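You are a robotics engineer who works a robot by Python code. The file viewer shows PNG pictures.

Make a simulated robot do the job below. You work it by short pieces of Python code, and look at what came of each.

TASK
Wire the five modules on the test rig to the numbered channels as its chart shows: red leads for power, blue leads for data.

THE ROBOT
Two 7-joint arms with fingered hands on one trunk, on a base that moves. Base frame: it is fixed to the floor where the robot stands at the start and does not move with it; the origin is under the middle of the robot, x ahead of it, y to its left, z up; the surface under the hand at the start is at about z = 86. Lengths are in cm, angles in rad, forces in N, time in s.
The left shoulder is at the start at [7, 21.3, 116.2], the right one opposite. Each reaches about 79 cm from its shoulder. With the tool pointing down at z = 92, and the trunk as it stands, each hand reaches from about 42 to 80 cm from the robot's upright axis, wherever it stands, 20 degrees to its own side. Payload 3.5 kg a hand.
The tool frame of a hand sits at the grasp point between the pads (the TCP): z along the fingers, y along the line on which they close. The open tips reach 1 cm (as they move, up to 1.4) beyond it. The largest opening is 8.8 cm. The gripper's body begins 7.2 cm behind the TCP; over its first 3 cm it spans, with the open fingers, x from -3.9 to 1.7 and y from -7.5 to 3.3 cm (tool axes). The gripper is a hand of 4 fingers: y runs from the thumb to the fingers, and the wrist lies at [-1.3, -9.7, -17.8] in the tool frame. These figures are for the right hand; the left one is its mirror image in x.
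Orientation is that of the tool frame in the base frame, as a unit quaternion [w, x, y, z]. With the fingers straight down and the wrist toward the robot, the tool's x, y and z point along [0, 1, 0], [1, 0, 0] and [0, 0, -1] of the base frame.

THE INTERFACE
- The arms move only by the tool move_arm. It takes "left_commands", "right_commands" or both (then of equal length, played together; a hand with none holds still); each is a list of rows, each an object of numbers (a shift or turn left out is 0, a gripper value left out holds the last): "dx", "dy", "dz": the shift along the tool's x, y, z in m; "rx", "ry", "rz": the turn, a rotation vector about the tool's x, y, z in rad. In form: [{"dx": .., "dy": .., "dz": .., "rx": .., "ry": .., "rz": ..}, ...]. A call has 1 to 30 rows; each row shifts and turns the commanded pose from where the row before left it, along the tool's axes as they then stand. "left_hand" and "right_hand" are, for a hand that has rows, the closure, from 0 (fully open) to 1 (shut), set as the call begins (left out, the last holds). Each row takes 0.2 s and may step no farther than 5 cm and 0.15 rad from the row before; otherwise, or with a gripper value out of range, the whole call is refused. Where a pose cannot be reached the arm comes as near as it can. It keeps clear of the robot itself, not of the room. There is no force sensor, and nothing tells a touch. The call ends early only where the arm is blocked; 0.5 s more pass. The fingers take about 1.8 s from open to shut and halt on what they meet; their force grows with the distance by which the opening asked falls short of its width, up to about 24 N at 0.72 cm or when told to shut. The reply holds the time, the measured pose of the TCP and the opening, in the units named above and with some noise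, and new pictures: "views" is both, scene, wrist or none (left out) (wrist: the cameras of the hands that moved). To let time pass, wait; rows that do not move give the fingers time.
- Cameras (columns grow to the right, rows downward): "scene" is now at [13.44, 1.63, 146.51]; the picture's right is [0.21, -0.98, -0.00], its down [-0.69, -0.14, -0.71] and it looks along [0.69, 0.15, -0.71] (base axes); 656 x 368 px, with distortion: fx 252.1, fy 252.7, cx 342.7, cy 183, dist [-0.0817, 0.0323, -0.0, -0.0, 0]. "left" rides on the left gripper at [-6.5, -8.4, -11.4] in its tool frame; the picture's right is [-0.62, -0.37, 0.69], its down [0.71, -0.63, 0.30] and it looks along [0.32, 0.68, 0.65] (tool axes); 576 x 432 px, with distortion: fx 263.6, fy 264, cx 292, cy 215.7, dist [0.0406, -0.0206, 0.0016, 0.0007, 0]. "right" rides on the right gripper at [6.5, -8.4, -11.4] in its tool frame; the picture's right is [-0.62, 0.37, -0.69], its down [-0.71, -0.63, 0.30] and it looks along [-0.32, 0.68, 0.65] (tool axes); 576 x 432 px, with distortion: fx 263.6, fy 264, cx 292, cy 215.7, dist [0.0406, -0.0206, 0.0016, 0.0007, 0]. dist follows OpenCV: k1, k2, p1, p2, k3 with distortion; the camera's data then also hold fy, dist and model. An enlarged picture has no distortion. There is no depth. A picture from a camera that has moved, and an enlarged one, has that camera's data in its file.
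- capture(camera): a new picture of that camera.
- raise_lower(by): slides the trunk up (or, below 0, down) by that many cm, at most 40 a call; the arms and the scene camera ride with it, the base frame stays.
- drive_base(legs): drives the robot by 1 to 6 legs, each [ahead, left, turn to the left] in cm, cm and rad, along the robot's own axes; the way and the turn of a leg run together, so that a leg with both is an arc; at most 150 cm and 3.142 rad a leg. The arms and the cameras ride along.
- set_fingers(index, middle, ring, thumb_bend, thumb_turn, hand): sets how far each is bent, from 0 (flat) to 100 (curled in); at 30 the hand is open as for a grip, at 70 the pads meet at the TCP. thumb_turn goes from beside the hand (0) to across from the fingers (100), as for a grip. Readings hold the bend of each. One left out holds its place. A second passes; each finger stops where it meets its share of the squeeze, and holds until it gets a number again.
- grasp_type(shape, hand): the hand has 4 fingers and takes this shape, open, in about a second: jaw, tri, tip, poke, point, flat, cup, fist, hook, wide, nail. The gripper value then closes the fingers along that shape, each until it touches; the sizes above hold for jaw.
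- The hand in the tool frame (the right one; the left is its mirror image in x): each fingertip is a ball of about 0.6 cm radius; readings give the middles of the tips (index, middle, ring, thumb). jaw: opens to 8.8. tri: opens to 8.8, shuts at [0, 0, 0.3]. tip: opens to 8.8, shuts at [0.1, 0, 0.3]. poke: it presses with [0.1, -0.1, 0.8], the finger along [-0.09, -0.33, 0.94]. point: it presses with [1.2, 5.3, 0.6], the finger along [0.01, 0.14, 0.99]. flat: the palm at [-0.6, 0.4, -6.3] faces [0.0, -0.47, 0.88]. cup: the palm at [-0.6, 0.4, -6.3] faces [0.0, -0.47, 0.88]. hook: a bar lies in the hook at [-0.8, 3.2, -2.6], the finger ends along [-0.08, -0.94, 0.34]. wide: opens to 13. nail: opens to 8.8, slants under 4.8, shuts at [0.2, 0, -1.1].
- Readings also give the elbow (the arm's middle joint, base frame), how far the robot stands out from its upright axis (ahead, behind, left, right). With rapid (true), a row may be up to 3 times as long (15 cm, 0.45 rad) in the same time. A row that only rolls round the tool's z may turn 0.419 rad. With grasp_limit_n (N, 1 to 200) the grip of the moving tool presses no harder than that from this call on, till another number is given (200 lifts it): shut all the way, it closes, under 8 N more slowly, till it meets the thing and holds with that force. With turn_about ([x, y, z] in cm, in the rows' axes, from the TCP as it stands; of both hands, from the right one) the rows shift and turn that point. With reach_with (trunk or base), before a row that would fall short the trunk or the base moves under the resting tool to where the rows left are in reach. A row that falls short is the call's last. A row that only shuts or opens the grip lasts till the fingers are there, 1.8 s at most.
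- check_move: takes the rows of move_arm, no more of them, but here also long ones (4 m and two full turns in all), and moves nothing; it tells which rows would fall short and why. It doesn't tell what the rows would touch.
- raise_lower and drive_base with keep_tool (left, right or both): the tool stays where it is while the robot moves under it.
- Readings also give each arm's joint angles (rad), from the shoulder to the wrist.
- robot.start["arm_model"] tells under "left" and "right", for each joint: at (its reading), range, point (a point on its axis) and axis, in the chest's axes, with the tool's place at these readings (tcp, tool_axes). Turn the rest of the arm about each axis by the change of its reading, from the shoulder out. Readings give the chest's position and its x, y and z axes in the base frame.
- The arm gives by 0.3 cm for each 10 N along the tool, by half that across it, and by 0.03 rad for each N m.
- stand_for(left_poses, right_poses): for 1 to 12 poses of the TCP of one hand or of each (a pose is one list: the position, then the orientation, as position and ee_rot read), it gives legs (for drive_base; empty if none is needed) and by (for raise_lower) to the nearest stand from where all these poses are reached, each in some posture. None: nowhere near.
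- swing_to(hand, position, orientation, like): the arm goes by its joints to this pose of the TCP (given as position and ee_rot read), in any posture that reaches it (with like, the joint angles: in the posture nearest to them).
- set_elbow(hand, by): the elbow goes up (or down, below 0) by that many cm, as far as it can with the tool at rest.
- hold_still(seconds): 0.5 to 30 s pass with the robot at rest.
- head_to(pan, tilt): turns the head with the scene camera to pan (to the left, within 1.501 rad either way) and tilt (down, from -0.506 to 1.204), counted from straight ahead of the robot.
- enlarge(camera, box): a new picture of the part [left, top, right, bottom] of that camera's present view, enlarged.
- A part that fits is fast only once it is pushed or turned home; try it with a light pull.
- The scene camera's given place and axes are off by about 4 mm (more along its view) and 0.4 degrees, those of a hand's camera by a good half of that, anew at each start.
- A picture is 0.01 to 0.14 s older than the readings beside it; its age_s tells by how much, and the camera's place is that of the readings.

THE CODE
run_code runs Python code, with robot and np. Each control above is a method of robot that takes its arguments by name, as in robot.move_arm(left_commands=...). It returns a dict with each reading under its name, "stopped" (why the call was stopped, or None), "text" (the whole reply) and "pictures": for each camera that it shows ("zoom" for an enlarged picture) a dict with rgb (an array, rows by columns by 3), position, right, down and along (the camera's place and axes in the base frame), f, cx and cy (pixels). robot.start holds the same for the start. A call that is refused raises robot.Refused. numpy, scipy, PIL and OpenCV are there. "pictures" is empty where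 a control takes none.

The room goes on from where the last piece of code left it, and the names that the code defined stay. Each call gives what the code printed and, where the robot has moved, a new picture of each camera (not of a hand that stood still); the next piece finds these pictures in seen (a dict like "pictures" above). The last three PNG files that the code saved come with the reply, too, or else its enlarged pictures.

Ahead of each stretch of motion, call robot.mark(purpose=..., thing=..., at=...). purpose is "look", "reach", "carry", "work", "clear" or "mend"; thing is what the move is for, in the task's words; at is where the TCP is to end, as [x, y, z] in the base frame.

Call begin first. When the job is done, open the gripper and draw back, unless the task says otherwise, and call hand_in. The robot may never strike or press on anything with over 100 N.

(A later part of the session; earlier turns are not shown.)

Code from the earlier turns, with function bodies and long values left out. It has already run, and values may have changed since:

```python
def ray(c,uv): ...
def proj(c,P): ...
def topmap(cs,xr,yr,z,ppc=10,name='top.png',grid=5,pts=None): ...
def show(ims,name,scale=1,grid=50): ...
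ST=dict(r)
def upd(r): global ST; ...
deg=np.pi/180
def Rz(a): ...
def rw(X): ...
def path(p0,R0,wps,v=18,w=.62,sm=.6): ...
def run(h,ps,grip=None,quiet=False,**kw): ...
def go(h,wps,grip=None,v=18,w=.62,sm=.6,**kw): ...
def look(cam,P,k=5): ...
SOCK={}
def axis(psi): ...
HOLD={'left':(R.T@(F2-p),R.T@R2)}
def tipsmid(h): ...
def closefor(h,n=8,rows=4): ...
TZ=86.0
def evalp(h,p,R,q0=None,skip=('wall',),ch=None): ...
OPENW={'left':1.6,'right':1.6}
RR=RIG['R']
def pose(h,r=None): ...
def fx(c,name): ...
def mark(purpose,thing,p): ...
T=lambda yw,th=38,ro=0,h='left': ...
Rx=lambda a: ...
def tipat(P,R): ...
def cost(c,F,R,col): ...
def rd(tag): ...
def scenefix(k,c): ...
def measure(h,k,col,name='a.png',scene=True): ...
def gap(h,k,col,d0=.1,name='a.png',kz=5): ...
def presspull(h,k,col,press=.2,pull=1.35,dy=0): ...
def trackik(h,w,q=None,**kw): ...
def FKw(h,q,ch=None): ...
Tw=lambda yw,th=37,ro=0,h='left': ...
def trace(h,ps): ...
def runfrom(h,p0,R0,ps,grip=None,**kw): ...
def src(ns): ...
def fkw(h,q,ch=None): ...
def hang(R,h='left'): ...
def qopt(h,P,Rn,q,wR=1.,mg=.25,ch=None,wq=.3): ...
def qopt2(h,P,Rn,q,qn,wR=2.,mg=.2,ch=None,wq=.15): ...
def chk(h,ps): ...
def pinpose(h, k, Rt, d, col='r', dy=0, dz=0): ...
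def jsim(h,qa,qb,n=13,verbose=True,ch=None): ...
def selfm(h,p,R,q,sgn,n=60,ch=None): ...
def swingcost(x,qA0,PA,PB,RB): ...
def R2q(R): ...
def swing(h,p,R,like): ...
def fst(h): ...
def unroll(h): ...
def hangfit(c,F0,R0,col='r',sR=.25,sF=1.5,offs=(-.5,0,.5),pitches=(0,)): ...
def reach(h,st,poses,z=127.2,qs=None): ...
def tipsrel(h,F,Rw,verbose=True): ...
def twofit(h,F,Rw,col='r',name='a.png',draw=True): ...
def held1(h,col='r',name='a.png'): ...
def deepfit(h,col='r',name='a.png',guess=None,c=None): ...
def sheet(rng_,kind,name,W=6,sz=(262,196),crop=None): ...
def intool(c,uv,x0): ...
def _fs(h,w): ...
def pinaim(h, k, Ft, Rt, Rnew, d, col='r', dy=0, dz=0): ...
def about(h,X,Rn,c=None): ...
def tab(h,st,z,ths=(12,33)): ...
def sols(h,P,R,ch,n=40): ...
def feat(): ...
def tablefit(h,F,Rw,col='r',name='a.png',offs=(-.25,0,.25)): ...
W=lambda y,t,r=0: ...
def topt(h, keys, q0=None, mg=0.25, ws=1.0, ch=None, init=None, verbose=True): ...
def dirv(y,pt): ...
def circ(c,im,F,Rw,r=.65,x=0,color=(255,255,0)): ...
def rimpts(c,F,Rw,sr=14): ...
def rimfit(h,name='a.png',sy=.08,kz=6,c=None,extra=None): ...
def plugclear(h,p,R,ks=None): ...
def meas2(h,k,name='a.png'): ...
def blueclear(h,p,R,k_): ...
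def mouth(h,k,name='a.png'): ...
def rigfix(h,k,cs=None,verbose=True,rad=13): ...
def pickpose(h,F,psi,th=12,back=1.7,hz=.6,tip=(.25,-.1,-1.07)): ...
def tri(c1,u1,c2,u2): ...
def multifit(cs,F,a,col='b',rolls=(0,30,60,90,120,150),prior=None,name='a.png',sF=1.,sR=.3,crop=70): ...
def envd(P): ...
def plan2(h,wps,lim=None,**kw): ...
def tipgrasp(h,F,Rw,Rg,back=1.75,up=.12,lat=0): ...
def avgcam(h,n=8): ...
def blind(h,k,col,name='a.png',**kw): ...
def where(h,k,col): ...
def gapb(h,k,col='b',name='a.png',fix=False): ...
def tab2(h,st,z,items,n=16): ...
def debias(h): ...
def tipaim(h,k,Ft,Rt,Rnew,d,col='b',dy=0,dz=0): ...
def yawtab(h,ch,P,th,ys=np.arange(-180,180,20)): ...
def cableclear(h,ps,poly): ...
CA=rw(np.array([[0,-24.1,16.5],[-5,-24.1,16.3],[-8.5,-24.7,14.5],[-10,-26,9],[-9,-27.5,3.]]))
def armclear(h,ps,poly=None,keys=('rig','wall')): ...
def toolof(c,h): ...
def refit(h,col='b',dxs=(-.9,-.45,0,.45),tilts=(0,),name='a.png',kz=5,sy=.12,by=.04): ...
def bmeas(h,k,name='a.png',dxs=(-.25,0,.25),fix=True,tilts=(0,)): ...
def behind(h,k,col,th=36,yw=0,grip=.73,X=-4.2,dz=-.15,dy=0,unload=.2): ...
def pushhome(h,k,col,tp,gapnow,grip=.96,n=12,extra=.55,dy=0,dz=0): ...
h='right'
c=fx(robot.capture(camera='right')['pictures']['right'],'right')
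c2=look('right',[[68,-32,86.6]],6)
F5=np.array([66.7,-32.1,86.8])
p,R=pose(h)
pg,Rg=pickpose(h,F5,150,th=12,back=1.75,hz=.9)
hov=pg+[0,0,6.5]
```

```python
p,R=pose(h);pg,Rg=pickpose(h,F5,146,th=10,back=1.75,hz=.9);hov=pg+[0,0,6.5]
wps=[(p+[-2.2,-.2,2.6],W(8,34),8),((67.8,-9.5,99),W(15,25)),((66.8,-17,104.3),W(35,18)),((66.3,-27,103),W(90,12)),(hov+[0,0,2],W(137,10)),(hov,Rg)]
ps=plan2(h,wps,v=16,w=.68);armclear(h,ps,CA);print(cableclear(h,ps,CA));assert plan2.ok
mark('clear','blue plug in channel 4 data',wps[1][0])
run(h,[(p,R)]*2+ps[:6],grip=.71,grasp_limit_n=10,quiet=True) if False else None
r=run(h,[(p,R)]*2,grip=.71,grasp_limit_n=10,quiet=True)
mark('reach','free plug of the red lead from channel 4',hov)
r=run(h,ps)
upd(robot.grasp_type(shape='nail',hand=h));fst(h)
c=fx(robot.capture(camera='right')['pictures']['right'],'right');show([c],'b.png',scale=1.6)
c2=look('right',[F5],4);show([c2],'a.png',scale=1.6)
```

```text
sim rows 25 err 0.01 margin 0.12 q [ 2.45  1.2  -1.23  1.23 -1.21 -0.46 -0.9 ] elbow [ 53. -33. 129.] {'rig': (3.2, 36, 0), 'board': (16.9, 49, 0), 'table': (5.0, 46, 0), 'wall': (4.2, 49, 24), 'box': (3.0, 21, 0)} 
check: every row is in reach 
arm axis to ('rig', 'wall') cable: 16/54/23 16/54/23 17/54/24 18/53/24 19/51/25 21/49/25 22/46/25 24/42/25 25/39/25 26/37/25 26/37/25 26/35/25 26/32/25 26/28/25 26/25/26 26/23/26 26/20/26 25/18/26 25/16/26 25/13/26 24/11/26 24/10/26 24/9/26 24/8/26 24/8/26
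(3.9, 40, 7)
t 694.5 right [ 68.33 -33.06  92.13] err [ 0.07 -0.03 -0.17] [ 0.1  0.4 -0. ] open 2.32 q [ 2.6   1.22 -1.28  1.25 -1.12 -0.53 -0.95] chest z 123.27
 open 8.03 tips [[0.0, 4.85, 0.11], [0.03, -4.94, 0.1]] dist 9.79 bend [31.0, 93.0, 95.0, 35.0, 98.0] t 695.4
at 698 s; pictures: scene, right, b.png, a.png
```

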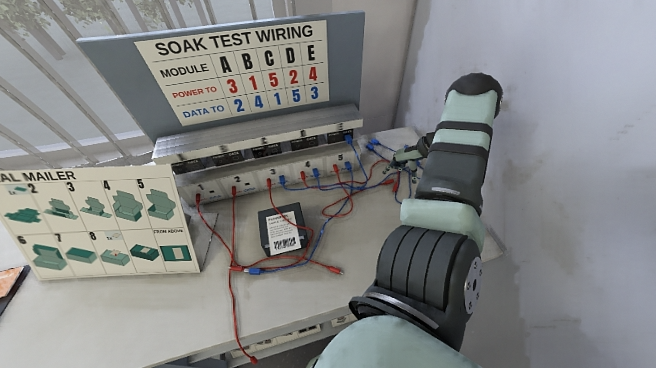

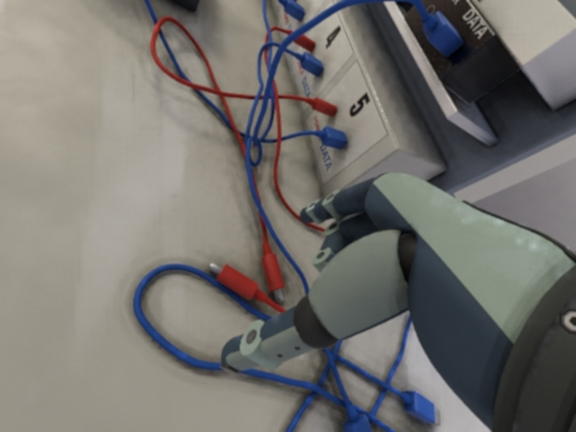

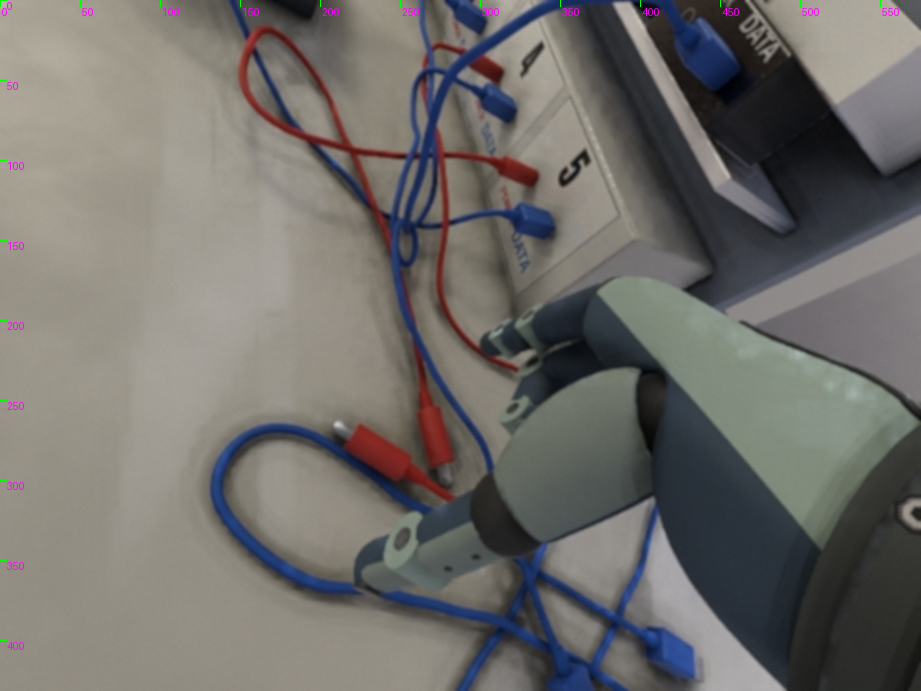

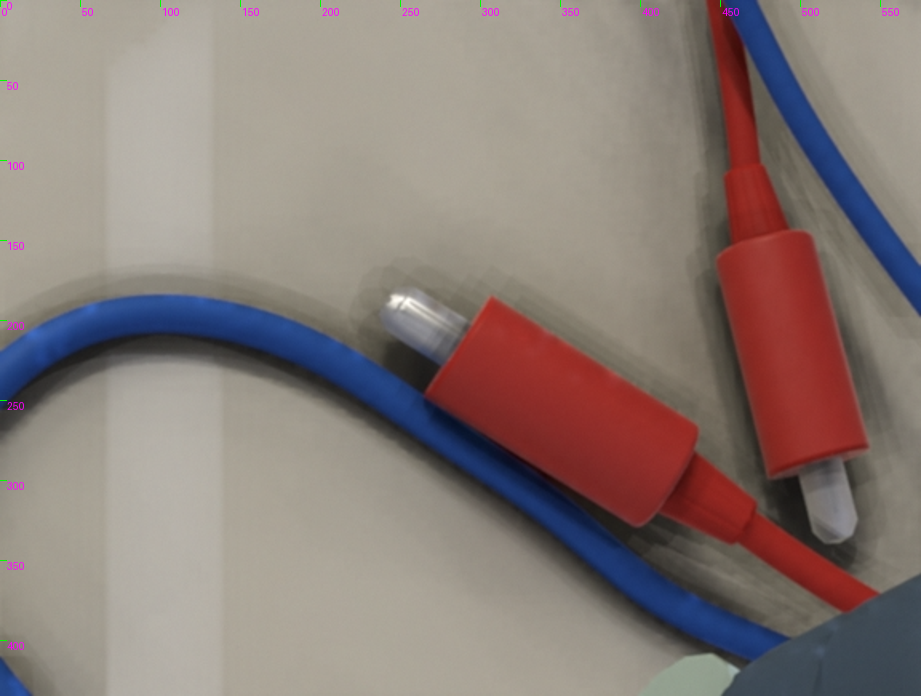

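```python
cS=look('scene',[F5],6)
F,Rw=multifit([c2,c2old] if 'c2old' in globals() else [c2,cS],F5,dirv(150,0),'r',name='a.png')
F1,Rw1=tablefit(h,F,Rw,'r',name='b.png')
F4,Rw4=tablefit(h,np.array([71.3,-33,86.7]),Rz(-85*deg),'r',name=None or 'c.png')
def onz(c,u,z):
    o,d=ray(c,u);return o+d*(z-o[2])/d[2]
cab=np.array([onz(c2,u,86.22) for u in [(100,196),(180,214),(250,252),(300,289),(350,330),(400,374),(480,412)]])
print(cab.round(2));print(((cab-F)@Rw).round(2))
topmap([c2],(62,74),(-38,-27),86.6,ppc=60,name='c.png',grid=1)
```

```text
119 [ 66.68 -32.04  86.76] yaw 148 pitch -8 roll -0
 fit 79 [ 66.78 -32.01  86.61] yaw 144.1 pitch -4.2 roll 0.1
 tips vs plug [[-2.59, -4.71, 5.27], [-1.89, 5.05, 5.28]] mid [-2.24  0.17  5.27]
 fit 103 [ 71.42 -33.1   86.55] yaw -81.0 pitch -3.9 roll 0.1
 tips vs plug [[-4.4, 0.39, 5.23], [2.0, -7.02, 5.24]] mid [-1.2  -3.31  5.24]
[[ 63.73 -31.76  86.22]
 [ 65.04 -31.97  86.22]
 [ 66.28 -32.56  86.22]
 [ 67.2  -33.17  86.22]
 [ 68.15 -33.87  86.22]
 [ 69.11 -34.63  86.22]
 [ 70.73 -35.32  86.22]]
[[ 2.71  1.31 -0.16]
 [ 1.49  0.8  -0.33]
 [ 0.14  0.66 -0.52]
 [-0.95  0.69 -0.68]
 [-2.11  0.79 -0.84]
 [-3.32  0.93 -1.01]
 [-5.04  0.67 -1.25]]
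at 705 s; pictures: a.png, b.png, c.png
```

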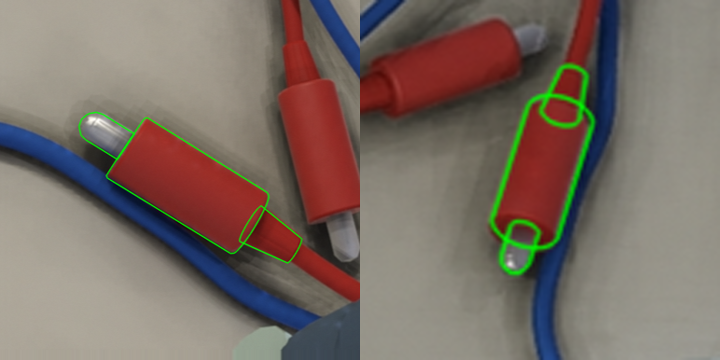

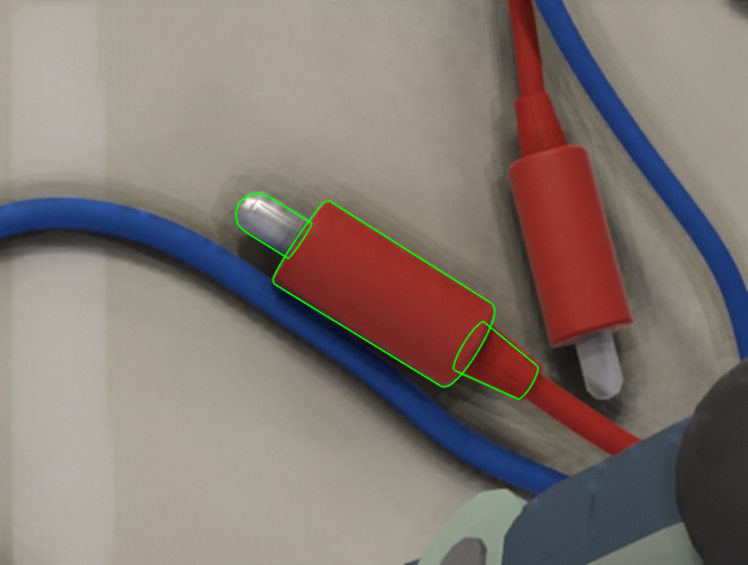

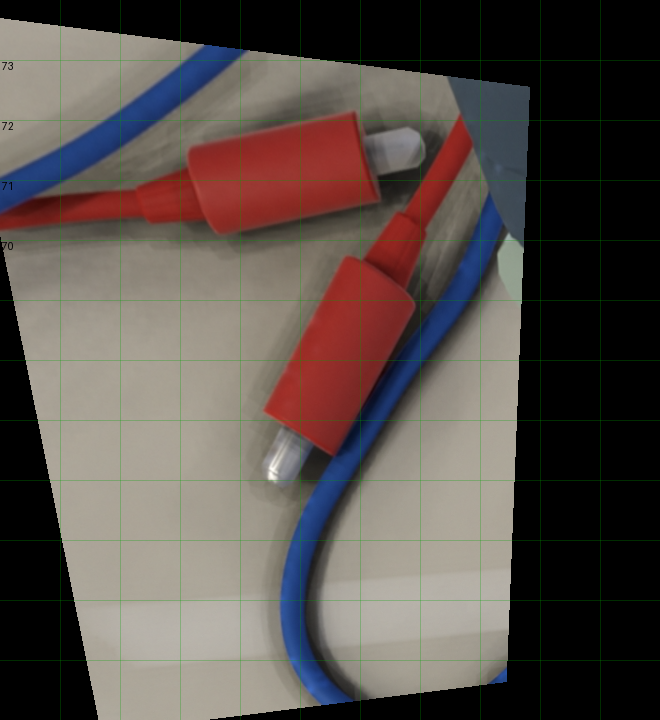

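```python
F5=np.array([66.74,-32.02,86.68]);Rw5=Rz(146*deg)
Rg=Tw(146,11,10,h);P=np.array([F5[0],F5[1],86.9])-axis(146*deg)*1.7;pg=P-Rg@np.array([.25,-.1,-1.07])
p,R=pose(h);OPENW[h]=1.8
ps=plan2(h,[(pg+[0,0,2.5],Rg,4),(pg+[0,0,.9],Rg,3)],v=4,sm=.4,lim=dict(table=-1))
mark('reach','free plug of the red lead from channel 4',pg)
run(h,ps+[ps[-1]]*1,grip=.775,grasp_limit_n=10);fst(h)
F1,Rw1=tablefit(h,F5,Rw5,'r',name='a.png')
c=fx(robot.capture(camera='right')['pictures']['right'],'right');show([c],'b.png',scale=1.4)
```

```text
sim rows 10 err 0.00 margin 0.34 q [ 2.23  1.22 -0.91  1.21 -0.92 -0.53 -0.95] elbow [ 54. -32. 127.] {'rig': (9.4, 42, 5), 'board': (50.7, 54, 6), 'table': (0.9, 40, 9), 'wall': (4.5, 49, 0), 'box': (28.5, 42, 6)} 
check: every row is in reach 
t 709.9 right [ 68.11 -33.16  86.67] err [-0.02 -0.09 -0.03] [-0.2 -0.2 -0.1] open 1.96 q [ 2.38  1.24 -0.98  1.25 -0.83 -0.56 -1.03] chest z 123.27
 open 1.96 tips [[0.23, 1.54, -0.99], [0.16, -1.69, -1.1]] dist 3.23 bend [71.0, 93.0, 95.0, 50.0, 100.0] t 709.9
 fit 81 [ 66.83 -32.01  86.68] yaw 145.8 pitch -2.6 roll 0.0
 tips vs plug [[-1.83, -1.15, 0.86], [-1.64, 2.08, 0.95]] mid [-1.74  0.46  0.91]
at 710 s; pictures: scene, right, a.png, b.png
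```

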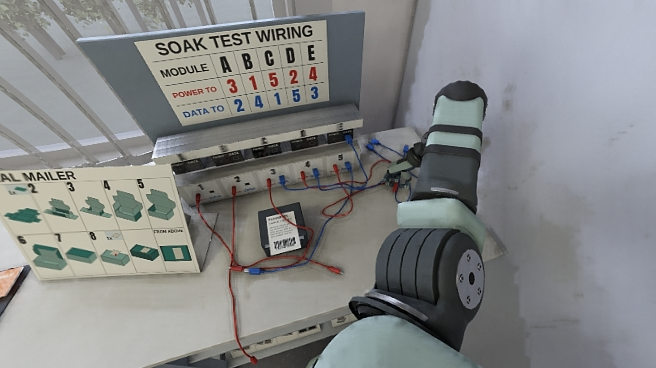

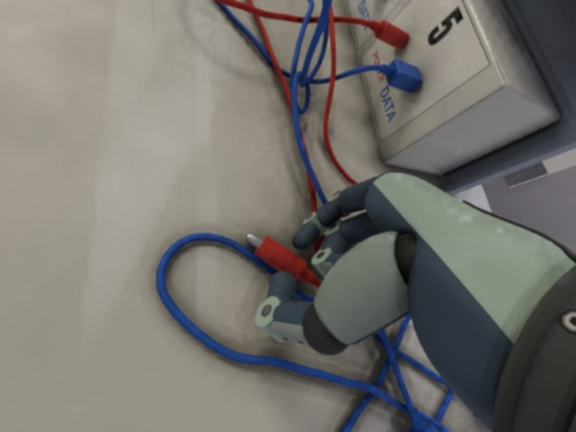

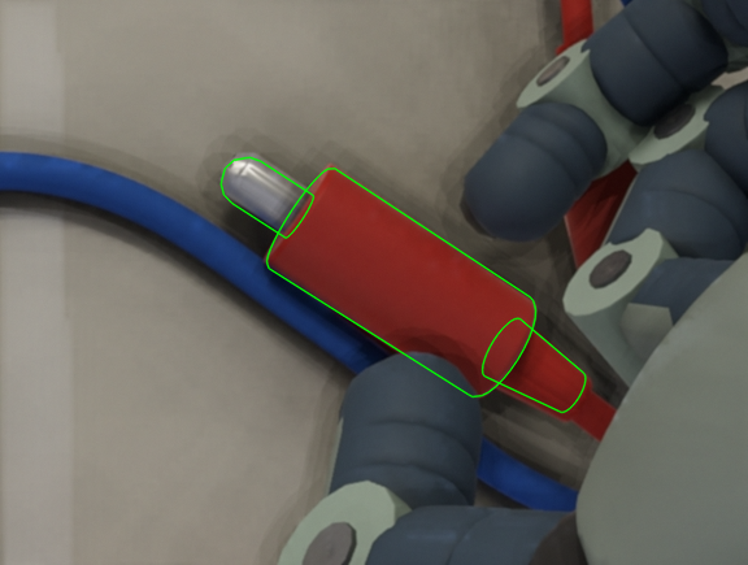

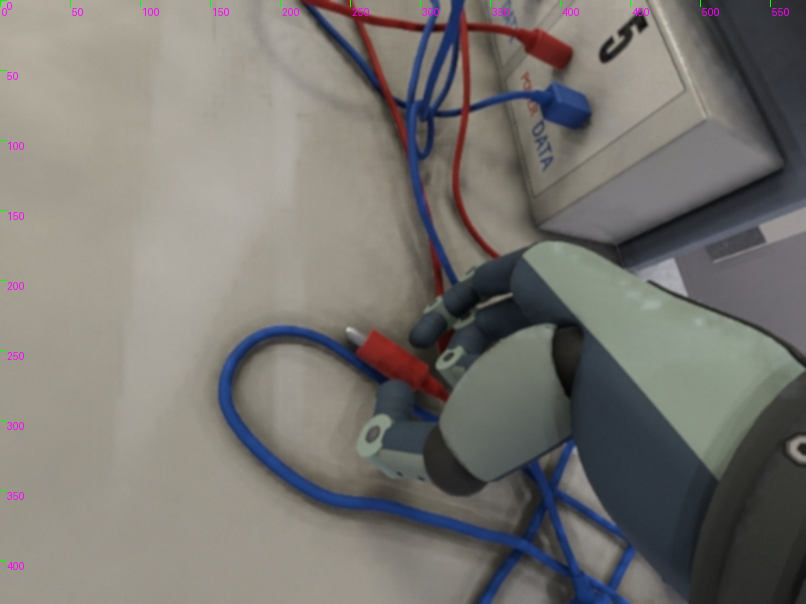

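```python
p,R=pose(h);m=tipsmid(h);tgt=F1-Rw1[:,0]*1.72+[0,0,.08]+Rz(146*deg)[:,1]*.08;q=p+tgt-m
print(tgt,m,q-p)
run(h,path(p,R,[(q,Rg)],v=2,sm=.3)+[(q,Rg)]);tipsrel(h,F1,Rw1);print((np.array(ST[h+'_fingertips'])[[0,3]]@pose(h)[1].T+pose(h)[0]).round(2))
c1=look(h,[F1-Rw1[:,0]*1.4],4)
closefor(h,7,5);fst(h)
c2=look(h,[F1-Rw1[:,0]*1.4],4);show([c1,c2],'a.png',scale=1.3,grid=0)
```

```text
[ 68.295 -32.891  86.835] [ 68.174 -33.074  87.73 ] [ 0.121  0.183 -0.896]
t 711.5 right [ 68.2  -32.94  86.16] err [-0.03  0.04  0.39] [ 0.1 -0.2 -0.2] open 1.96 q [ 2.35  1.25 -0.93  1.24 -0.79 -0.57 -1.05] chest z 123.23
 tips vs plug [[-1.91, -1.49, 0.56], [-1.58, 1.66, 0.62]] mid [-1.74  0.08  0.59]
[[ 69.24 -31.53  87.04]
 [ 67.45 -34.08  87.65]]
t 713.6 open 0.7 [ 0.36  0.84 -0.98  0.2  -1.15 -1.21]
 open 0.7 tips [[0.36, 0.84, -0.98], [0.2, -1.15, -1.21]] dist 2.01 bend [74.0, 99.0, 100.0, 50.0, 100.0] t 713.6
at 714 s; pictures: scene, right, a.png
```

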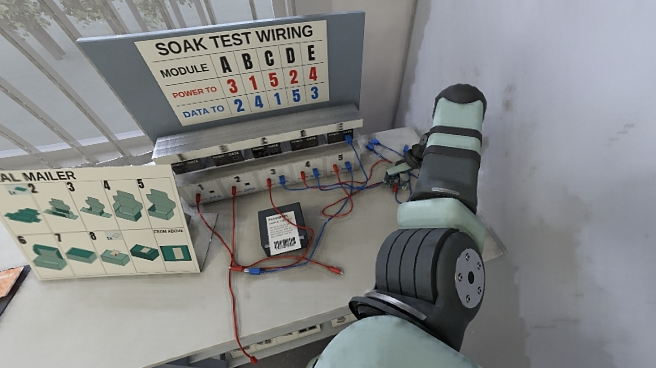

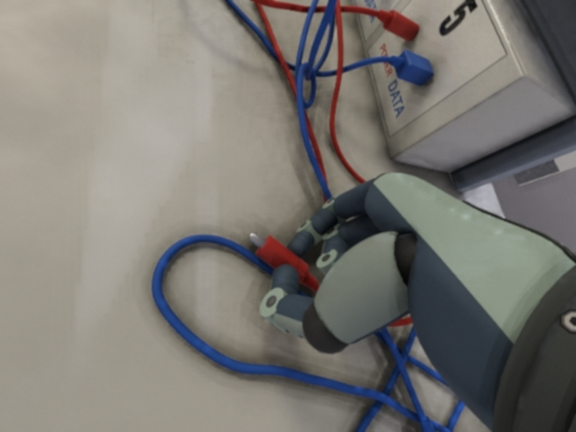

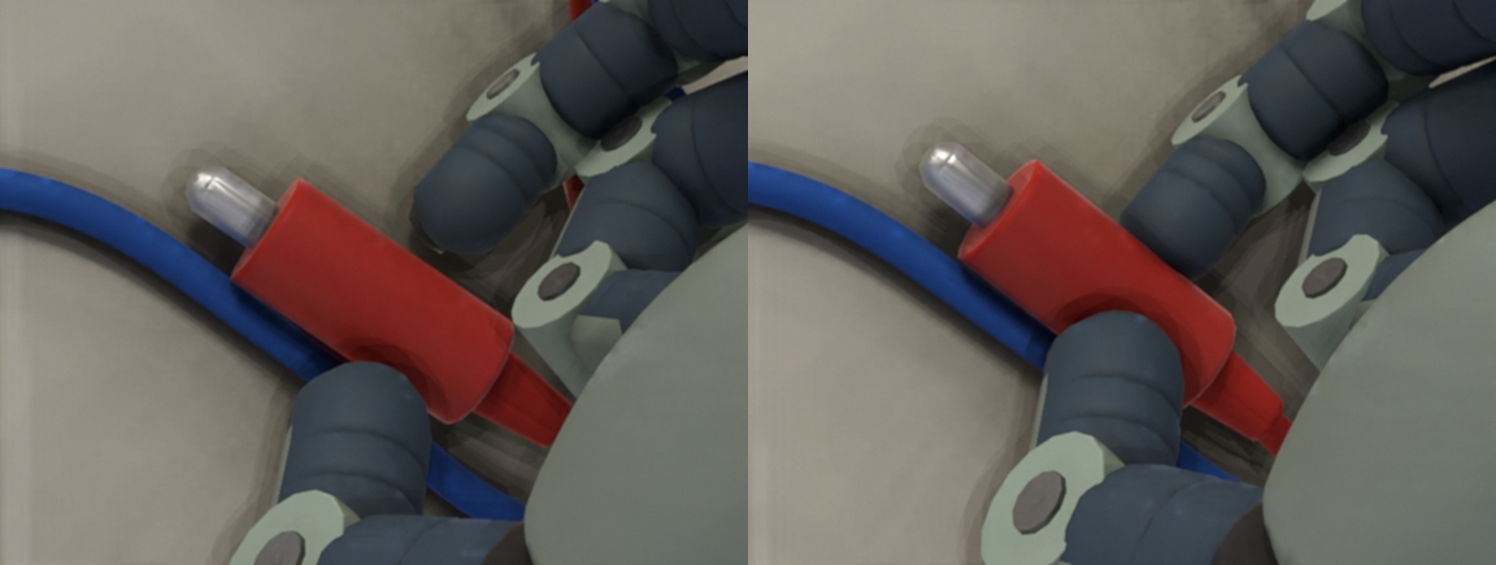

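```python
p,R=pose(h);print(p,hang(R,h));print((np.array(ST[h+'_fingertips'])@R.T+p).round(2),ST[h+'_fingertips'])
print('R4a',F4,Rw4[:,0])
cS=look('scene',[F5+[2,0,0]],6);cH=look(h,[[70,-31.5,87]],3)
show([cS,cH],'a.png',scale=1.4,grid=0)
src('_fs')
```

```text
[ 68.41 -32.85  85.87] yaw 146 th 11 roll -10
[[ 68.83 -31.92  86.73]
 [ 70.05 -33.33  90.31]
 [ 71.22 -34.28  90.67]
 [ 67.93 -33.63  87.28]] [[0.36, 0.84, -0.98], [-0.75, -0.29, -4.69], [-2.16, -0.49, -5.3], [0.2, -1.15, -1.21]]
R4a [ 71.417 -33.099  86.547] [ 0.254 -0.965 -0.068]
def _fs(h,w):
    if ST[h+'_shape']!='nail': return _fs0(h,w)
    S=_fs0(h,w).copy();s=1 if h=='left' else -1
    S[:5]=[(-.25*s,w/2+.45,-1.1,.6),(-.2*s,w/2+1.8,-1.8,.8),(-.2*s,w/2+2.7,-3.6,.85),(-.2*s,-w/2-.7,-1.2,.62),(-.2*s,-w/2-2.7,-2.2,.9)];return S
at 714 s; pictures: a.png
```

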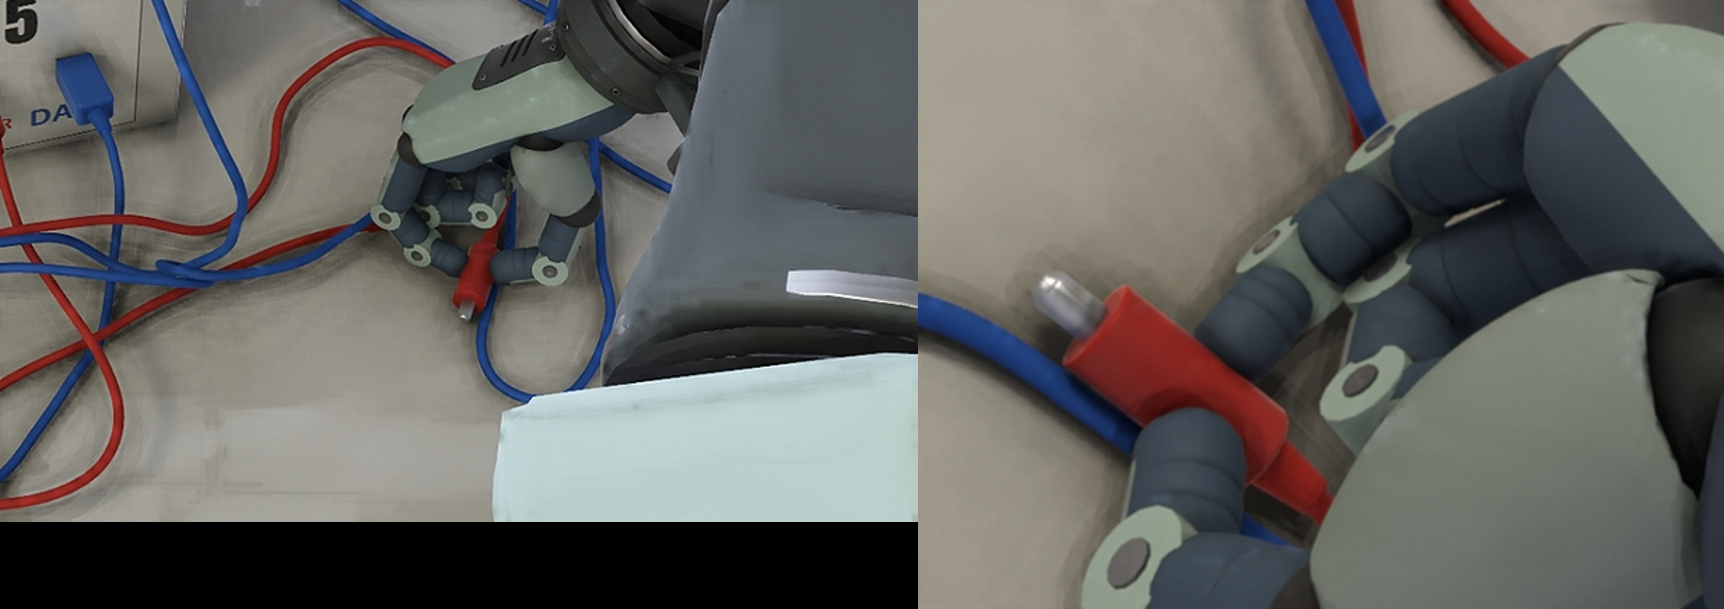

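```python
cH=look(h,[F1-Rw1[:,0]*1.4],5)
F2,Rw2=multifit([cH,cS],F1+[0,0,.3],dirv(147,8),'r',name='a.png');tipsrel(h,F2,Rw2)
F3,Rw3=multifit([cH],F2,Rw2[:,0],'r',name='b.png');tipsrel(h,F3,Rw3);fst(h)
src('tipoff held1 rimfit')
```

```text
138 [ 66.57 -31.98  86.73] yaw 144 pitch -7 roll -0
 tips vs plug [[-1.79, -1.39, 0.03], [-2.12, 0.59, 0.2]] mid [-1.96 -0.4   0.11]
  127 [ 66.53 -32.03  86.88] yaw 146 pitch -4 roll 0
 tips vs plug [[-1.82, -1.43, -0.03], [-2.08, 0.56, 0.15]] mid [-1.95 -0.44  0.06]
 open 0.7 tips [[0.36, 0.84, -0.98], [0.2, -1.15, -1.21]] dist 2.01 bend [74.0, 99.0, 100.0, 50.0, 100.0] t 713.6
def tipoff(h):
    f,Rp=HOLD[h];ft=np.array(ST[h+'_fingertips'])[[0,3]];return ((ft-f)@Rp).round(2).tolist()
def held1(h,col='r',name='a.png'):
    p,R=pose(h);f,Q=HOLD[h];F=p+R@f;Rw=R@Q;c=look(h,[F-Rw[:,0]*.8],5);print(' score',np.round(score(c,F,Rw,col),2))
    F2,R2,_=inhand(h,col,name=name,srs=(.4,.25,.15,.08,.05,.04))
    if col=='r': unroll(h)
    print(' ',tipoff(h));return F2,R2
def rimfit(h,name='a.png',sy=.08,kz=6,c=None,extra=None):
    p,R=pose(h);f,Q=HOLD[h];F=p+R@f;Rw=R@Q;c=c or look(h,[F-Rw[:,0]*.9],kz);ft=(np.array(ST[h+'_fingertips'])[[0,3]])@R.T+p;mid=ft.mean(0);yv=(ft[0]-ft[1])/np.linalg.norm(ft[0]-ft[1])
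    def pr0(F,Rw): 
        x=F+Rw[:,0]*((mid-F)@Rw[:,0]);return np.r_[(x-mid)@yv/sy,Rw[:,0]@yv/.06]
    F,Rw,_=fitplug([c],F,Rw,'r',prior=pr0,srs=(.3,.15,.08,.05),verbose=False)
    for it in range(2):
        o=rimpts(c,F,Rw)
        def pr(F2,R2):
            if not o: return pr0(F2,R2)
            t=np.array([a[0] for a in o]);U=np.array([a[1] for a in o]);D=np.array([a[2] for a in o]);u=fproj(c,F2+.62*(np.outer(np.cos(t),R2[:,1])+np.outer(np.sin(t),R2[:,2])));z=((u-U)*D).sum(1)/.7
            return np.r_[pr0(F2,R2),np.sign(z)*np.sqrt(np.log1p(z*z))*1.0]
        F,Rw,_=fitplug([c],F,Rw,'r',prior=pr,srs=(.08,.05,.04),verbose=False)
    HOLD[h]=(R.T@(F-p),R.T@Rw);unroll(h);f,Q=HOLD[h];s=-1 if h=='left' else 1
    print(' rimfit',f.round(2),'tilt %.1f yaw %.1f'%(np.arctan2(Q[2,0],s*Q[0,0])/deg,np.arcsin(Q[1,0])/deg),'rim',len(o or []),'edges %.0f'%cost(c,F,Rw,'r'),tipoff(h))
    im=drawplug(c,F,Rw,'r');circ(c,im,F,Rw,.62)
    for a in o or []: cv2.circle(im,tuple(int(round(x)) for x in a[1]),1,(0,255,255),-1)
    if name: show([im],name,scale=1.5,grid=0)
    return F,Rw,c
at 714 s; pictures: a.png, b.png
```

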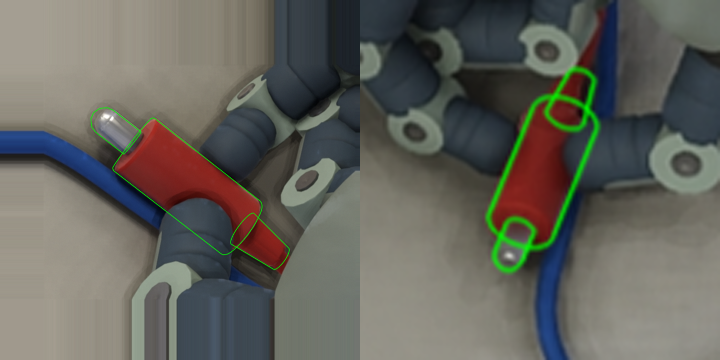

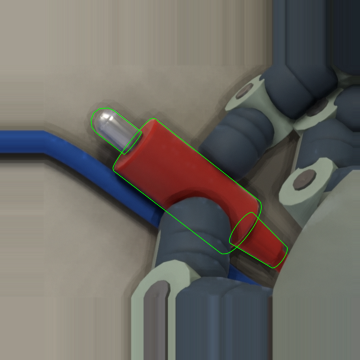

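```python
p,R=pose(h);Rg=Tw(146,9,2.5,h);m=tipsmid(h);F1=np.array([66.62,-32.02,86.65]);Rw1=Rz(146*deg)
tgt=F1-Rw1[:,0]*1.78+[0,0,.0]+Rw1[:,1]*.12;q=tgt-Rg@np.array([.25,-.12,-1.08])
mark('mend','free plug of the red lead from channel 4: grip it lower',q)
run(h,[(p,R)]*2+path(p,R,[(q,Rg)],v=2,sm=.3)+[(q,Rg)]*2,grip=.79,grasp_limit_n=10);fst(h);print((np.array(ST[h+'_fingertips'])[[0,3]]@pose(h)[1].T+pose(h)[0]).round(2))
F1,Rw1=tablefit(h,F1,Rw1,'r',name='a.png')
cS=look('scene',[F5+[1,0,0]],6);show([cS],'b.png',scale=1.5,grid=0)
```

```text
t 716.2 right [ 67.93 -33.2   85.51] err [-0.2  -0.1  -0.03] [-0.   0.2  0.1] open 1.88 q [ 2.4   1.33 -1.01  1.22 -0.93 -0.5  -1.09] chest z 123.19
 open 1.88 tips [[0.23, 1.54, -1.0], [0.25, -1.62, -1.25]] dist 3.17 bend [72.0, 94.0, 96.0, 50.0, 100.0] t 716.2
[[ 68.76 -31.85  86.47]
 [ 67.01 -34.47  86.85]]
 fit 69 [ 66.65 -32.08  86.68] yaw 144.4 pitch -3.4 roll -0.1
 tips vs plug [[-1.7, -1.26, -0.25], [-1.51, 1.9, -0.0]] mid [-1.61  0.32 -0.13]
at 716 s; pictures: scene, right, a.png, b.png
```

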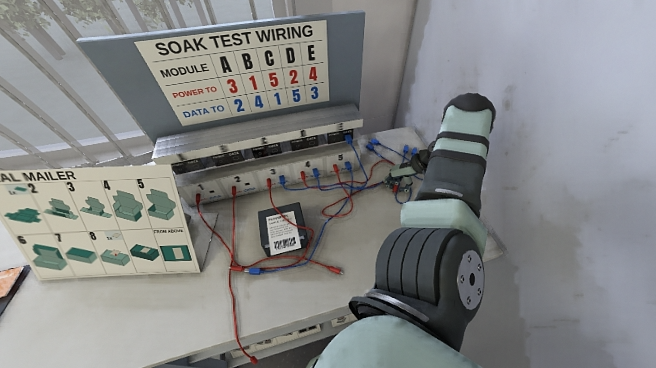

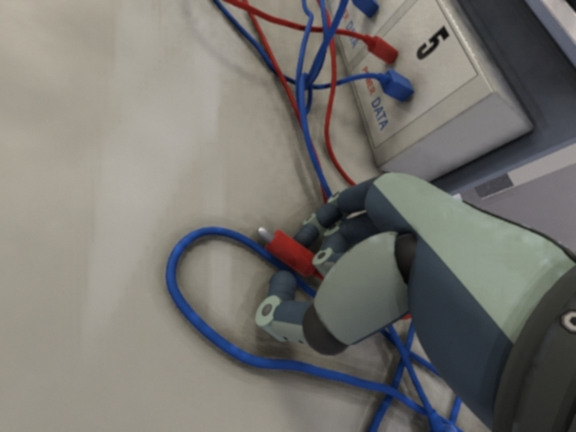

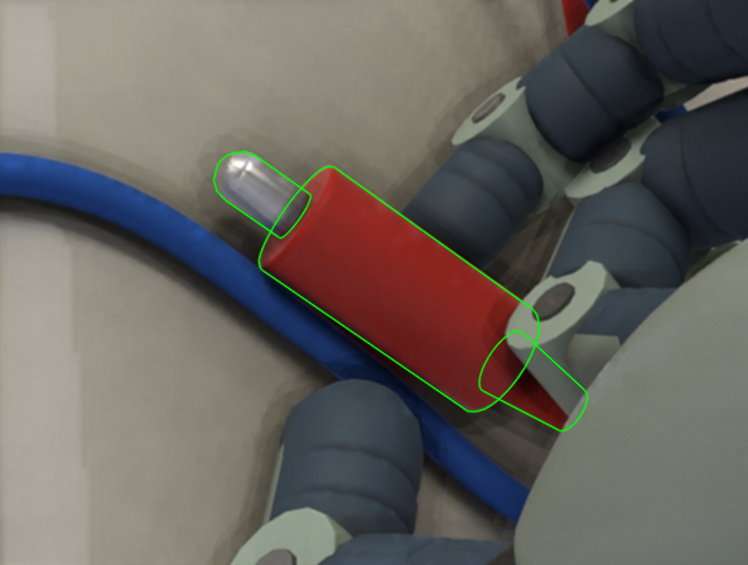

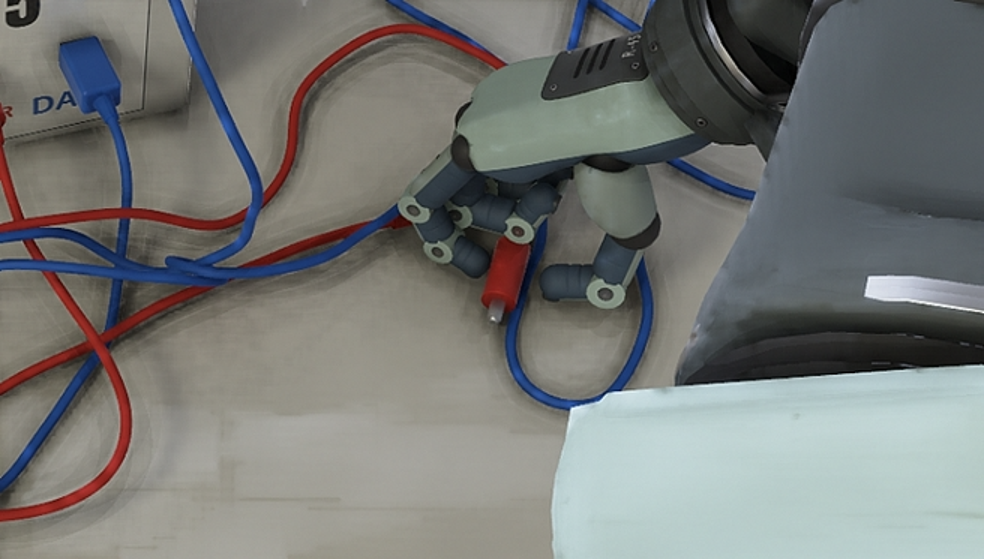

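```python
closefor(h,7,5);fst(h);p,R=pose(h);print(p)
HOLD[h]=(R.T@(F1-p),R.T@Rw1);F2,Rw2=refit(h,'r',name='a.png',dxs=(-.2,0,.2),tilts=(0,10))
cS=look('scene',[F5+[1,0,0]],6);show([cS],'b.png',scale=1.5,grid=0)
```

```text
t 718.4 open 0.73 [ 0.33  0.82 -1.02  0.16 -1.22 -1.25]
 open 0.73 tips [[0.33, 0.82, -1.02], [0.16, -1.22, -1.25]] dist 2.06 bend [74.0, 100.0, 100.0, 50.0, 100.0] t 718.4
[ 67.89 -33.23  85.53]
 refit [127, 126, 126, 126] [ 1.91 -0.3  -0.77] tilt 20.0 yaw 0.9 yaw 139.8 pitch -10.8 roll -0.6 [[-1.55, -1.15, -0.31], [-1.82, 0.89, -0.15]]
at 718 s; pictures: scene, right, a.png, b.png
```

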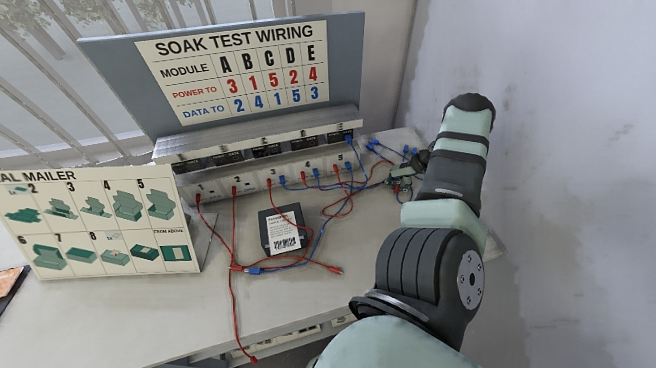

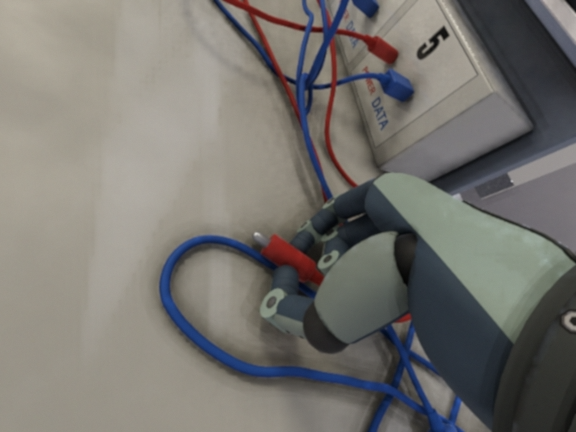

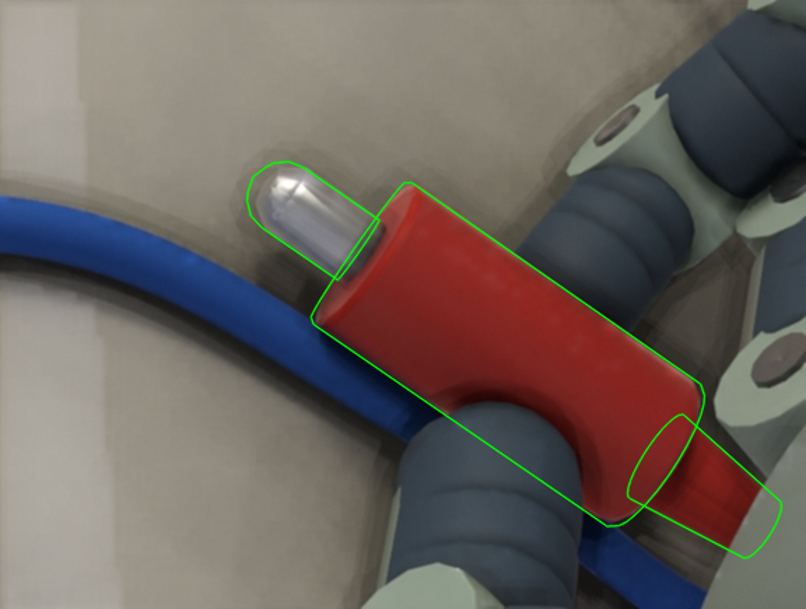

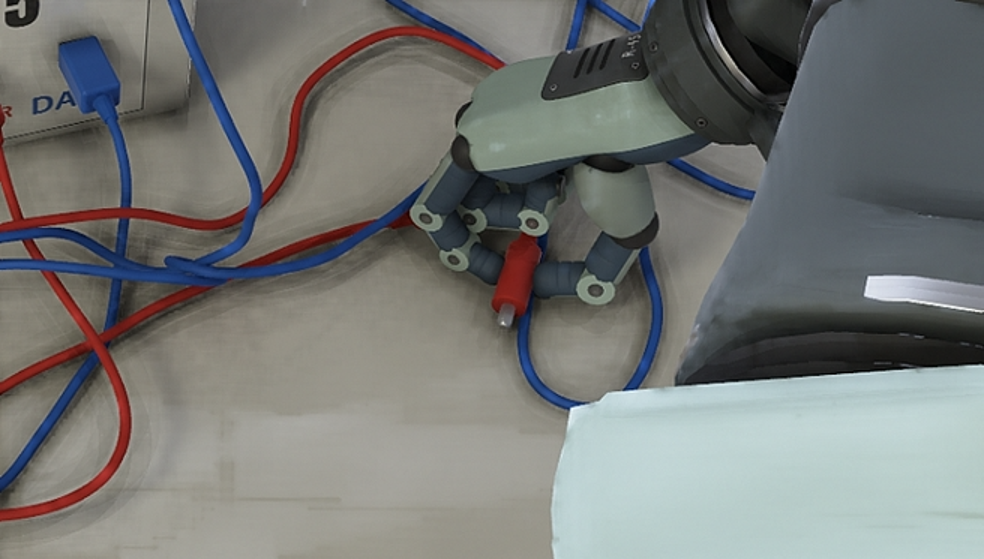

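```python
p,R=pose(h);mark('carry','red plug from channel 4 to module E power',rw(SOCK['EP']+[-3,0,0]))
go(h,[(p+[0,0,1.2],R,4),(p+[0,.3,4],R,6)],sm=.3);fst(h)
F2,Rw2=refit(h,'r',name='a.png',dxs=(-.2,0,.2),tilts=(0,-15,10))
cS=look('scene',[F5+[3,3,2]],4);show([cS],'b.png',scale=1.5,grid=0)
```

```text
t 720.0 right [ 68.06 -32.99  89.59] err [ 0.17 -0.06  0.06] [-0.  -0.1 -0. ] open 0.66 q [ 2.45  1.21 -1.16  1.29 -1.07 -0.46 -1.  ] chest z 123.19
 open 0.66 tips [[0.33, 0.82, -1.02], [0.16, -1.22, -1.25]] dist 2.06 bend [74.0, 100.0, 100.0, 50.0, 100.0] t 720.0
 refit [127, 126, 124, 123] [ 1.8  -0.22 -0.62] tilt 16.8 yaw -1.6 yaw 142.1 pitch -7.4 roll 2.8 [[-1.55, -1.0, -0.04], [-1.72, 1.04, 0.13]]
at 720 s; pictures: scene, right, a.png, b.png
```

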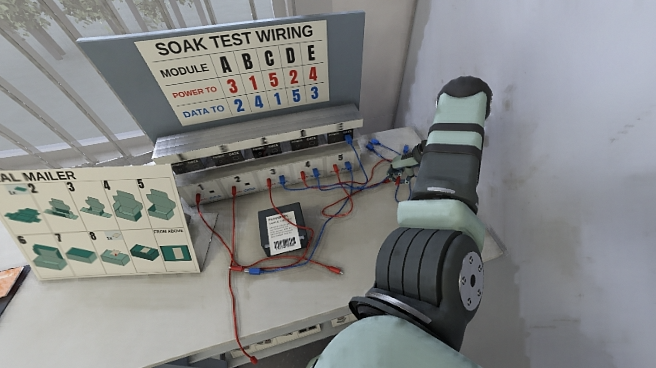

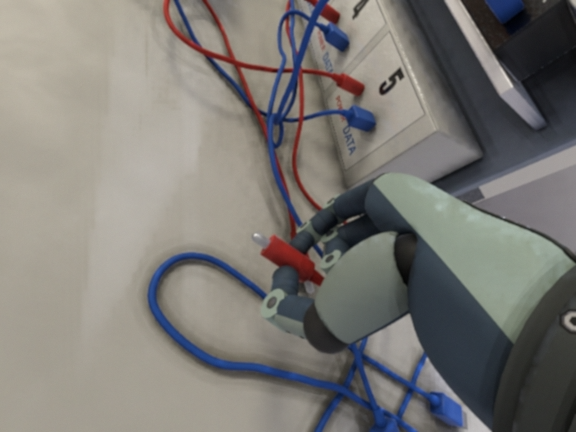

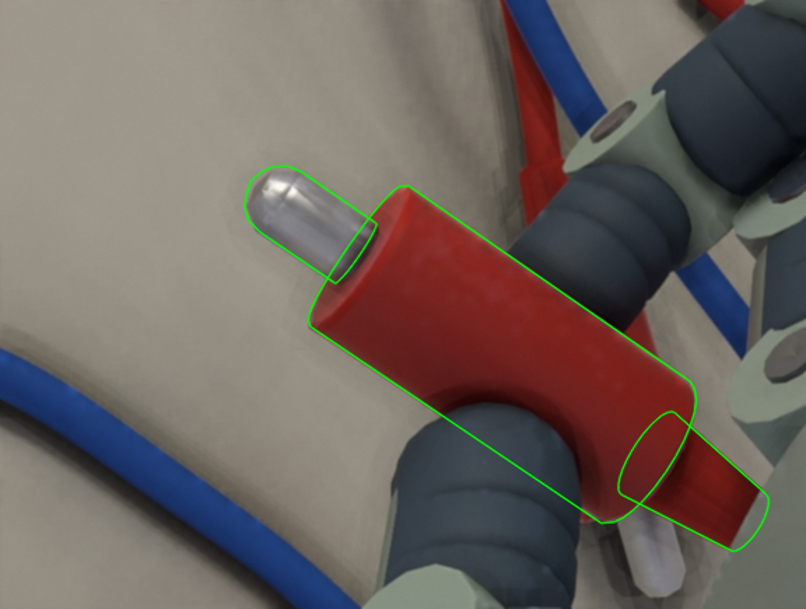

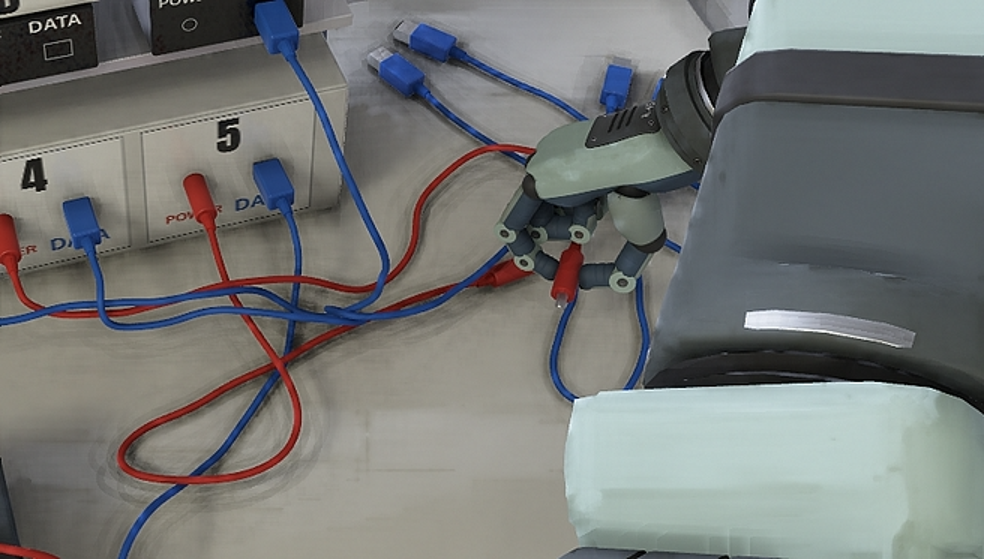

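```python
k='EP';p,R=pose(h);OPENW[h]=.8
q,Rq=pinpose(h,k,T(0,32,0,h),1.0,'r')
print(q,hang(Rq,h),plugclear(h,q,Rq))
wps=[((67.5,-31,97),W(128,10)),((66,-26,103.5),W(88,12)),((66.5,-18,105),W(35,22)),(q+RR@[-3.5,.2,.9],T(2,32,0,h),9),(q,Rq,4)]
ps=plan2(h,wps,v=12,w=.55);trace(h,ps);armclear(h,ps,CA);print(cableclear(h,ps,CA))
```

```text
[ 74.695 -14.566 100.926] yaw 6 th 32 roll 0 {'ED': (0.2, 41)}
sim rows 31 err 0.01 margin 0.05 q [ 2.2  -0.01 -0.5   1.94  0.41 -0.14  2.1 ] elbow [ 47.  -0. 139.] {'rig': (2.9, 40, 30), 'board': (24.9, 49, 30), 'table': (4.2, 40, 0), 'wall': (5.5, 49, 0), 'box': (15.0, 21, 29)} 
check: every row is in reach 
0.39/4 0.36/4 0.32/4 0.29/4 0.29/4 0.30/4 0.33/4 0.35/4 0.37/4 0.40/3 0.33/3 0.27/3 0.22/3 0.18/3 0.14/3 0.12/3 0.10/3 0.09/3 0.10/3 0.11/1 0.07/1 0.05/1 0.10/1 0.13/1 0.17/1 0.22/1 0.27/1 0.31/1 0.34/1 0.37/1 0.39/1
arm axis to ('rig', 'wall') cable: 23/10/24 23/10/24 23/11/25 24/12/25 24/13/26 25/14/26 25/16/26 25/17/26 26/19/26 26/21/26 26/23/26 27/25/26 27/27/26 27/29/26 27/32/26 27/34/26 27/36/26 27/38/26 27/39/26 26/41/26 25/43/25 24/45/24 22/46/24 21/48/23 19/49/23 18/49/22 17/49/22 17/49/21 16/49/21 15/49/21 15/49/21
(0.9, 45, 30)
at 720 s; pictures: scene
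```

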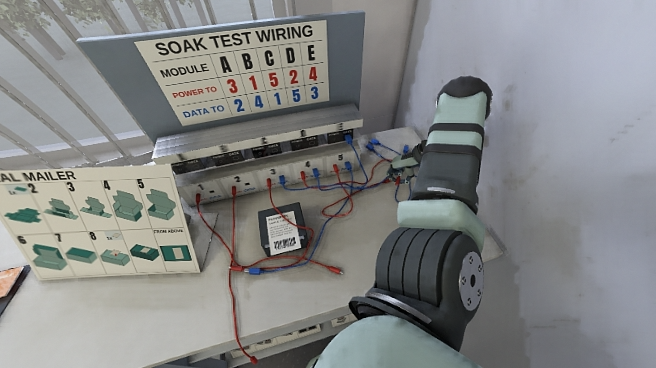

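```python
for ro in (-10,-18,-25):
    q,Rq=pinpose(h,k,T(0,30,ro,h),1.0,'r');OPENW[h]=1.9;a=plugclear(h,q,Rq);OPENW[h]=.8
    print(ro,plugclear(h,q,Rq),a,evalp(h,q,Rq,q0=[2.2,0,-.5,1.94,.41,-.14,2.1])[:3])
q,Rq=pinpose(h,k,T(0,30,-16,h),1.0,'r')
wps=[((68,-31,97),W(128,10)),((67.5,-26,103.5),W(88,12)),((68,-19,105),W(38,18,-4)),(q+RR@[-3.5,.2,1.2],T(4,28,-14,h),9),(q,Rq,4)]
ps=plan2(h,wps,v=12,w=.58);trace(h,ps);armclear(h,ps,CA);print(cableclear(h,ps,CA))
```

```text
-10 {'ED': (0.3, 41)} {'ED': (-0.2, 41)} (np.float64(0.0012676390089765245), 0.33606959745218323, {'rig': (2.9, 40), 'board': (22.1, 49), 'table': (15.3, 43), 'box': (13.9, 21)})
-18 {'ED': (0.3, 45)} {'ED': (0.1, 41)} (np.float64(0.0016029381215320218), 0.27836869059176284, {'rig': (2.2, 36), 'board': (20.3, 49), 'table': (15.1, 44), 'box': (12.7, 21)})
-25 {'ED': (0.5, 45)} {'ED': (0.4, 41)} (np.float64(0.0018211752320403608), 0.2339604637018569, {'rig': (1.2, 36), 'board': (19.2, 49), 'table': (14.8, 44), 'box': (11.6, 20)})
sim rows 29 err 0.01 margin 0.07 q [ 2.08 -0.02 -0.37  1.83  0.74 -0.26  2.  ] elbow [ 47.   2. 135.] {'rig': (2.5, 36, 28), 'board': (20.5, 49, 28), 'table': (4.2, 40, 0), 'wall': (5.5, 49, 0), 'box': (13.0, 21, 27)} 
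check: every row is in reach 
0.39/4 0.36/4 0.32/4 0.30/4 0.30/4 0.32/4 0.35/4 0.38/4 0.41/4 0.41/3 0.34/3 0.28/3 0.23/3 0.19/3 0.17/3 0.15/3 0.15/3 0.15/1 0.08/1 0.07/1 0.12/1 0.14/1 0.18/1 0.22/1 0.26/1 0.30/1 0.33/1 0.36/1 0.38/1
arm axis to ('rig', 'wall') cable: 23/10/24 23/10/24 23/11/25 24/12/25 24/13/26 24/14/26 24/16/25 24/18/25 25/20/26 25/22/26 25/25/26 26/27/25 26/30/25 26/32/25 26/34/25 26/36/25 26/38/25 25/41/25 24/43/24 23/45/24 21/47/24 20/50/23 18/51/23 17/52/23 16/52/22 15/52/22 14/52/22 14/52/21 14/52/21
(0.9, 45, 28)
at 720 s; pictures: scene
```

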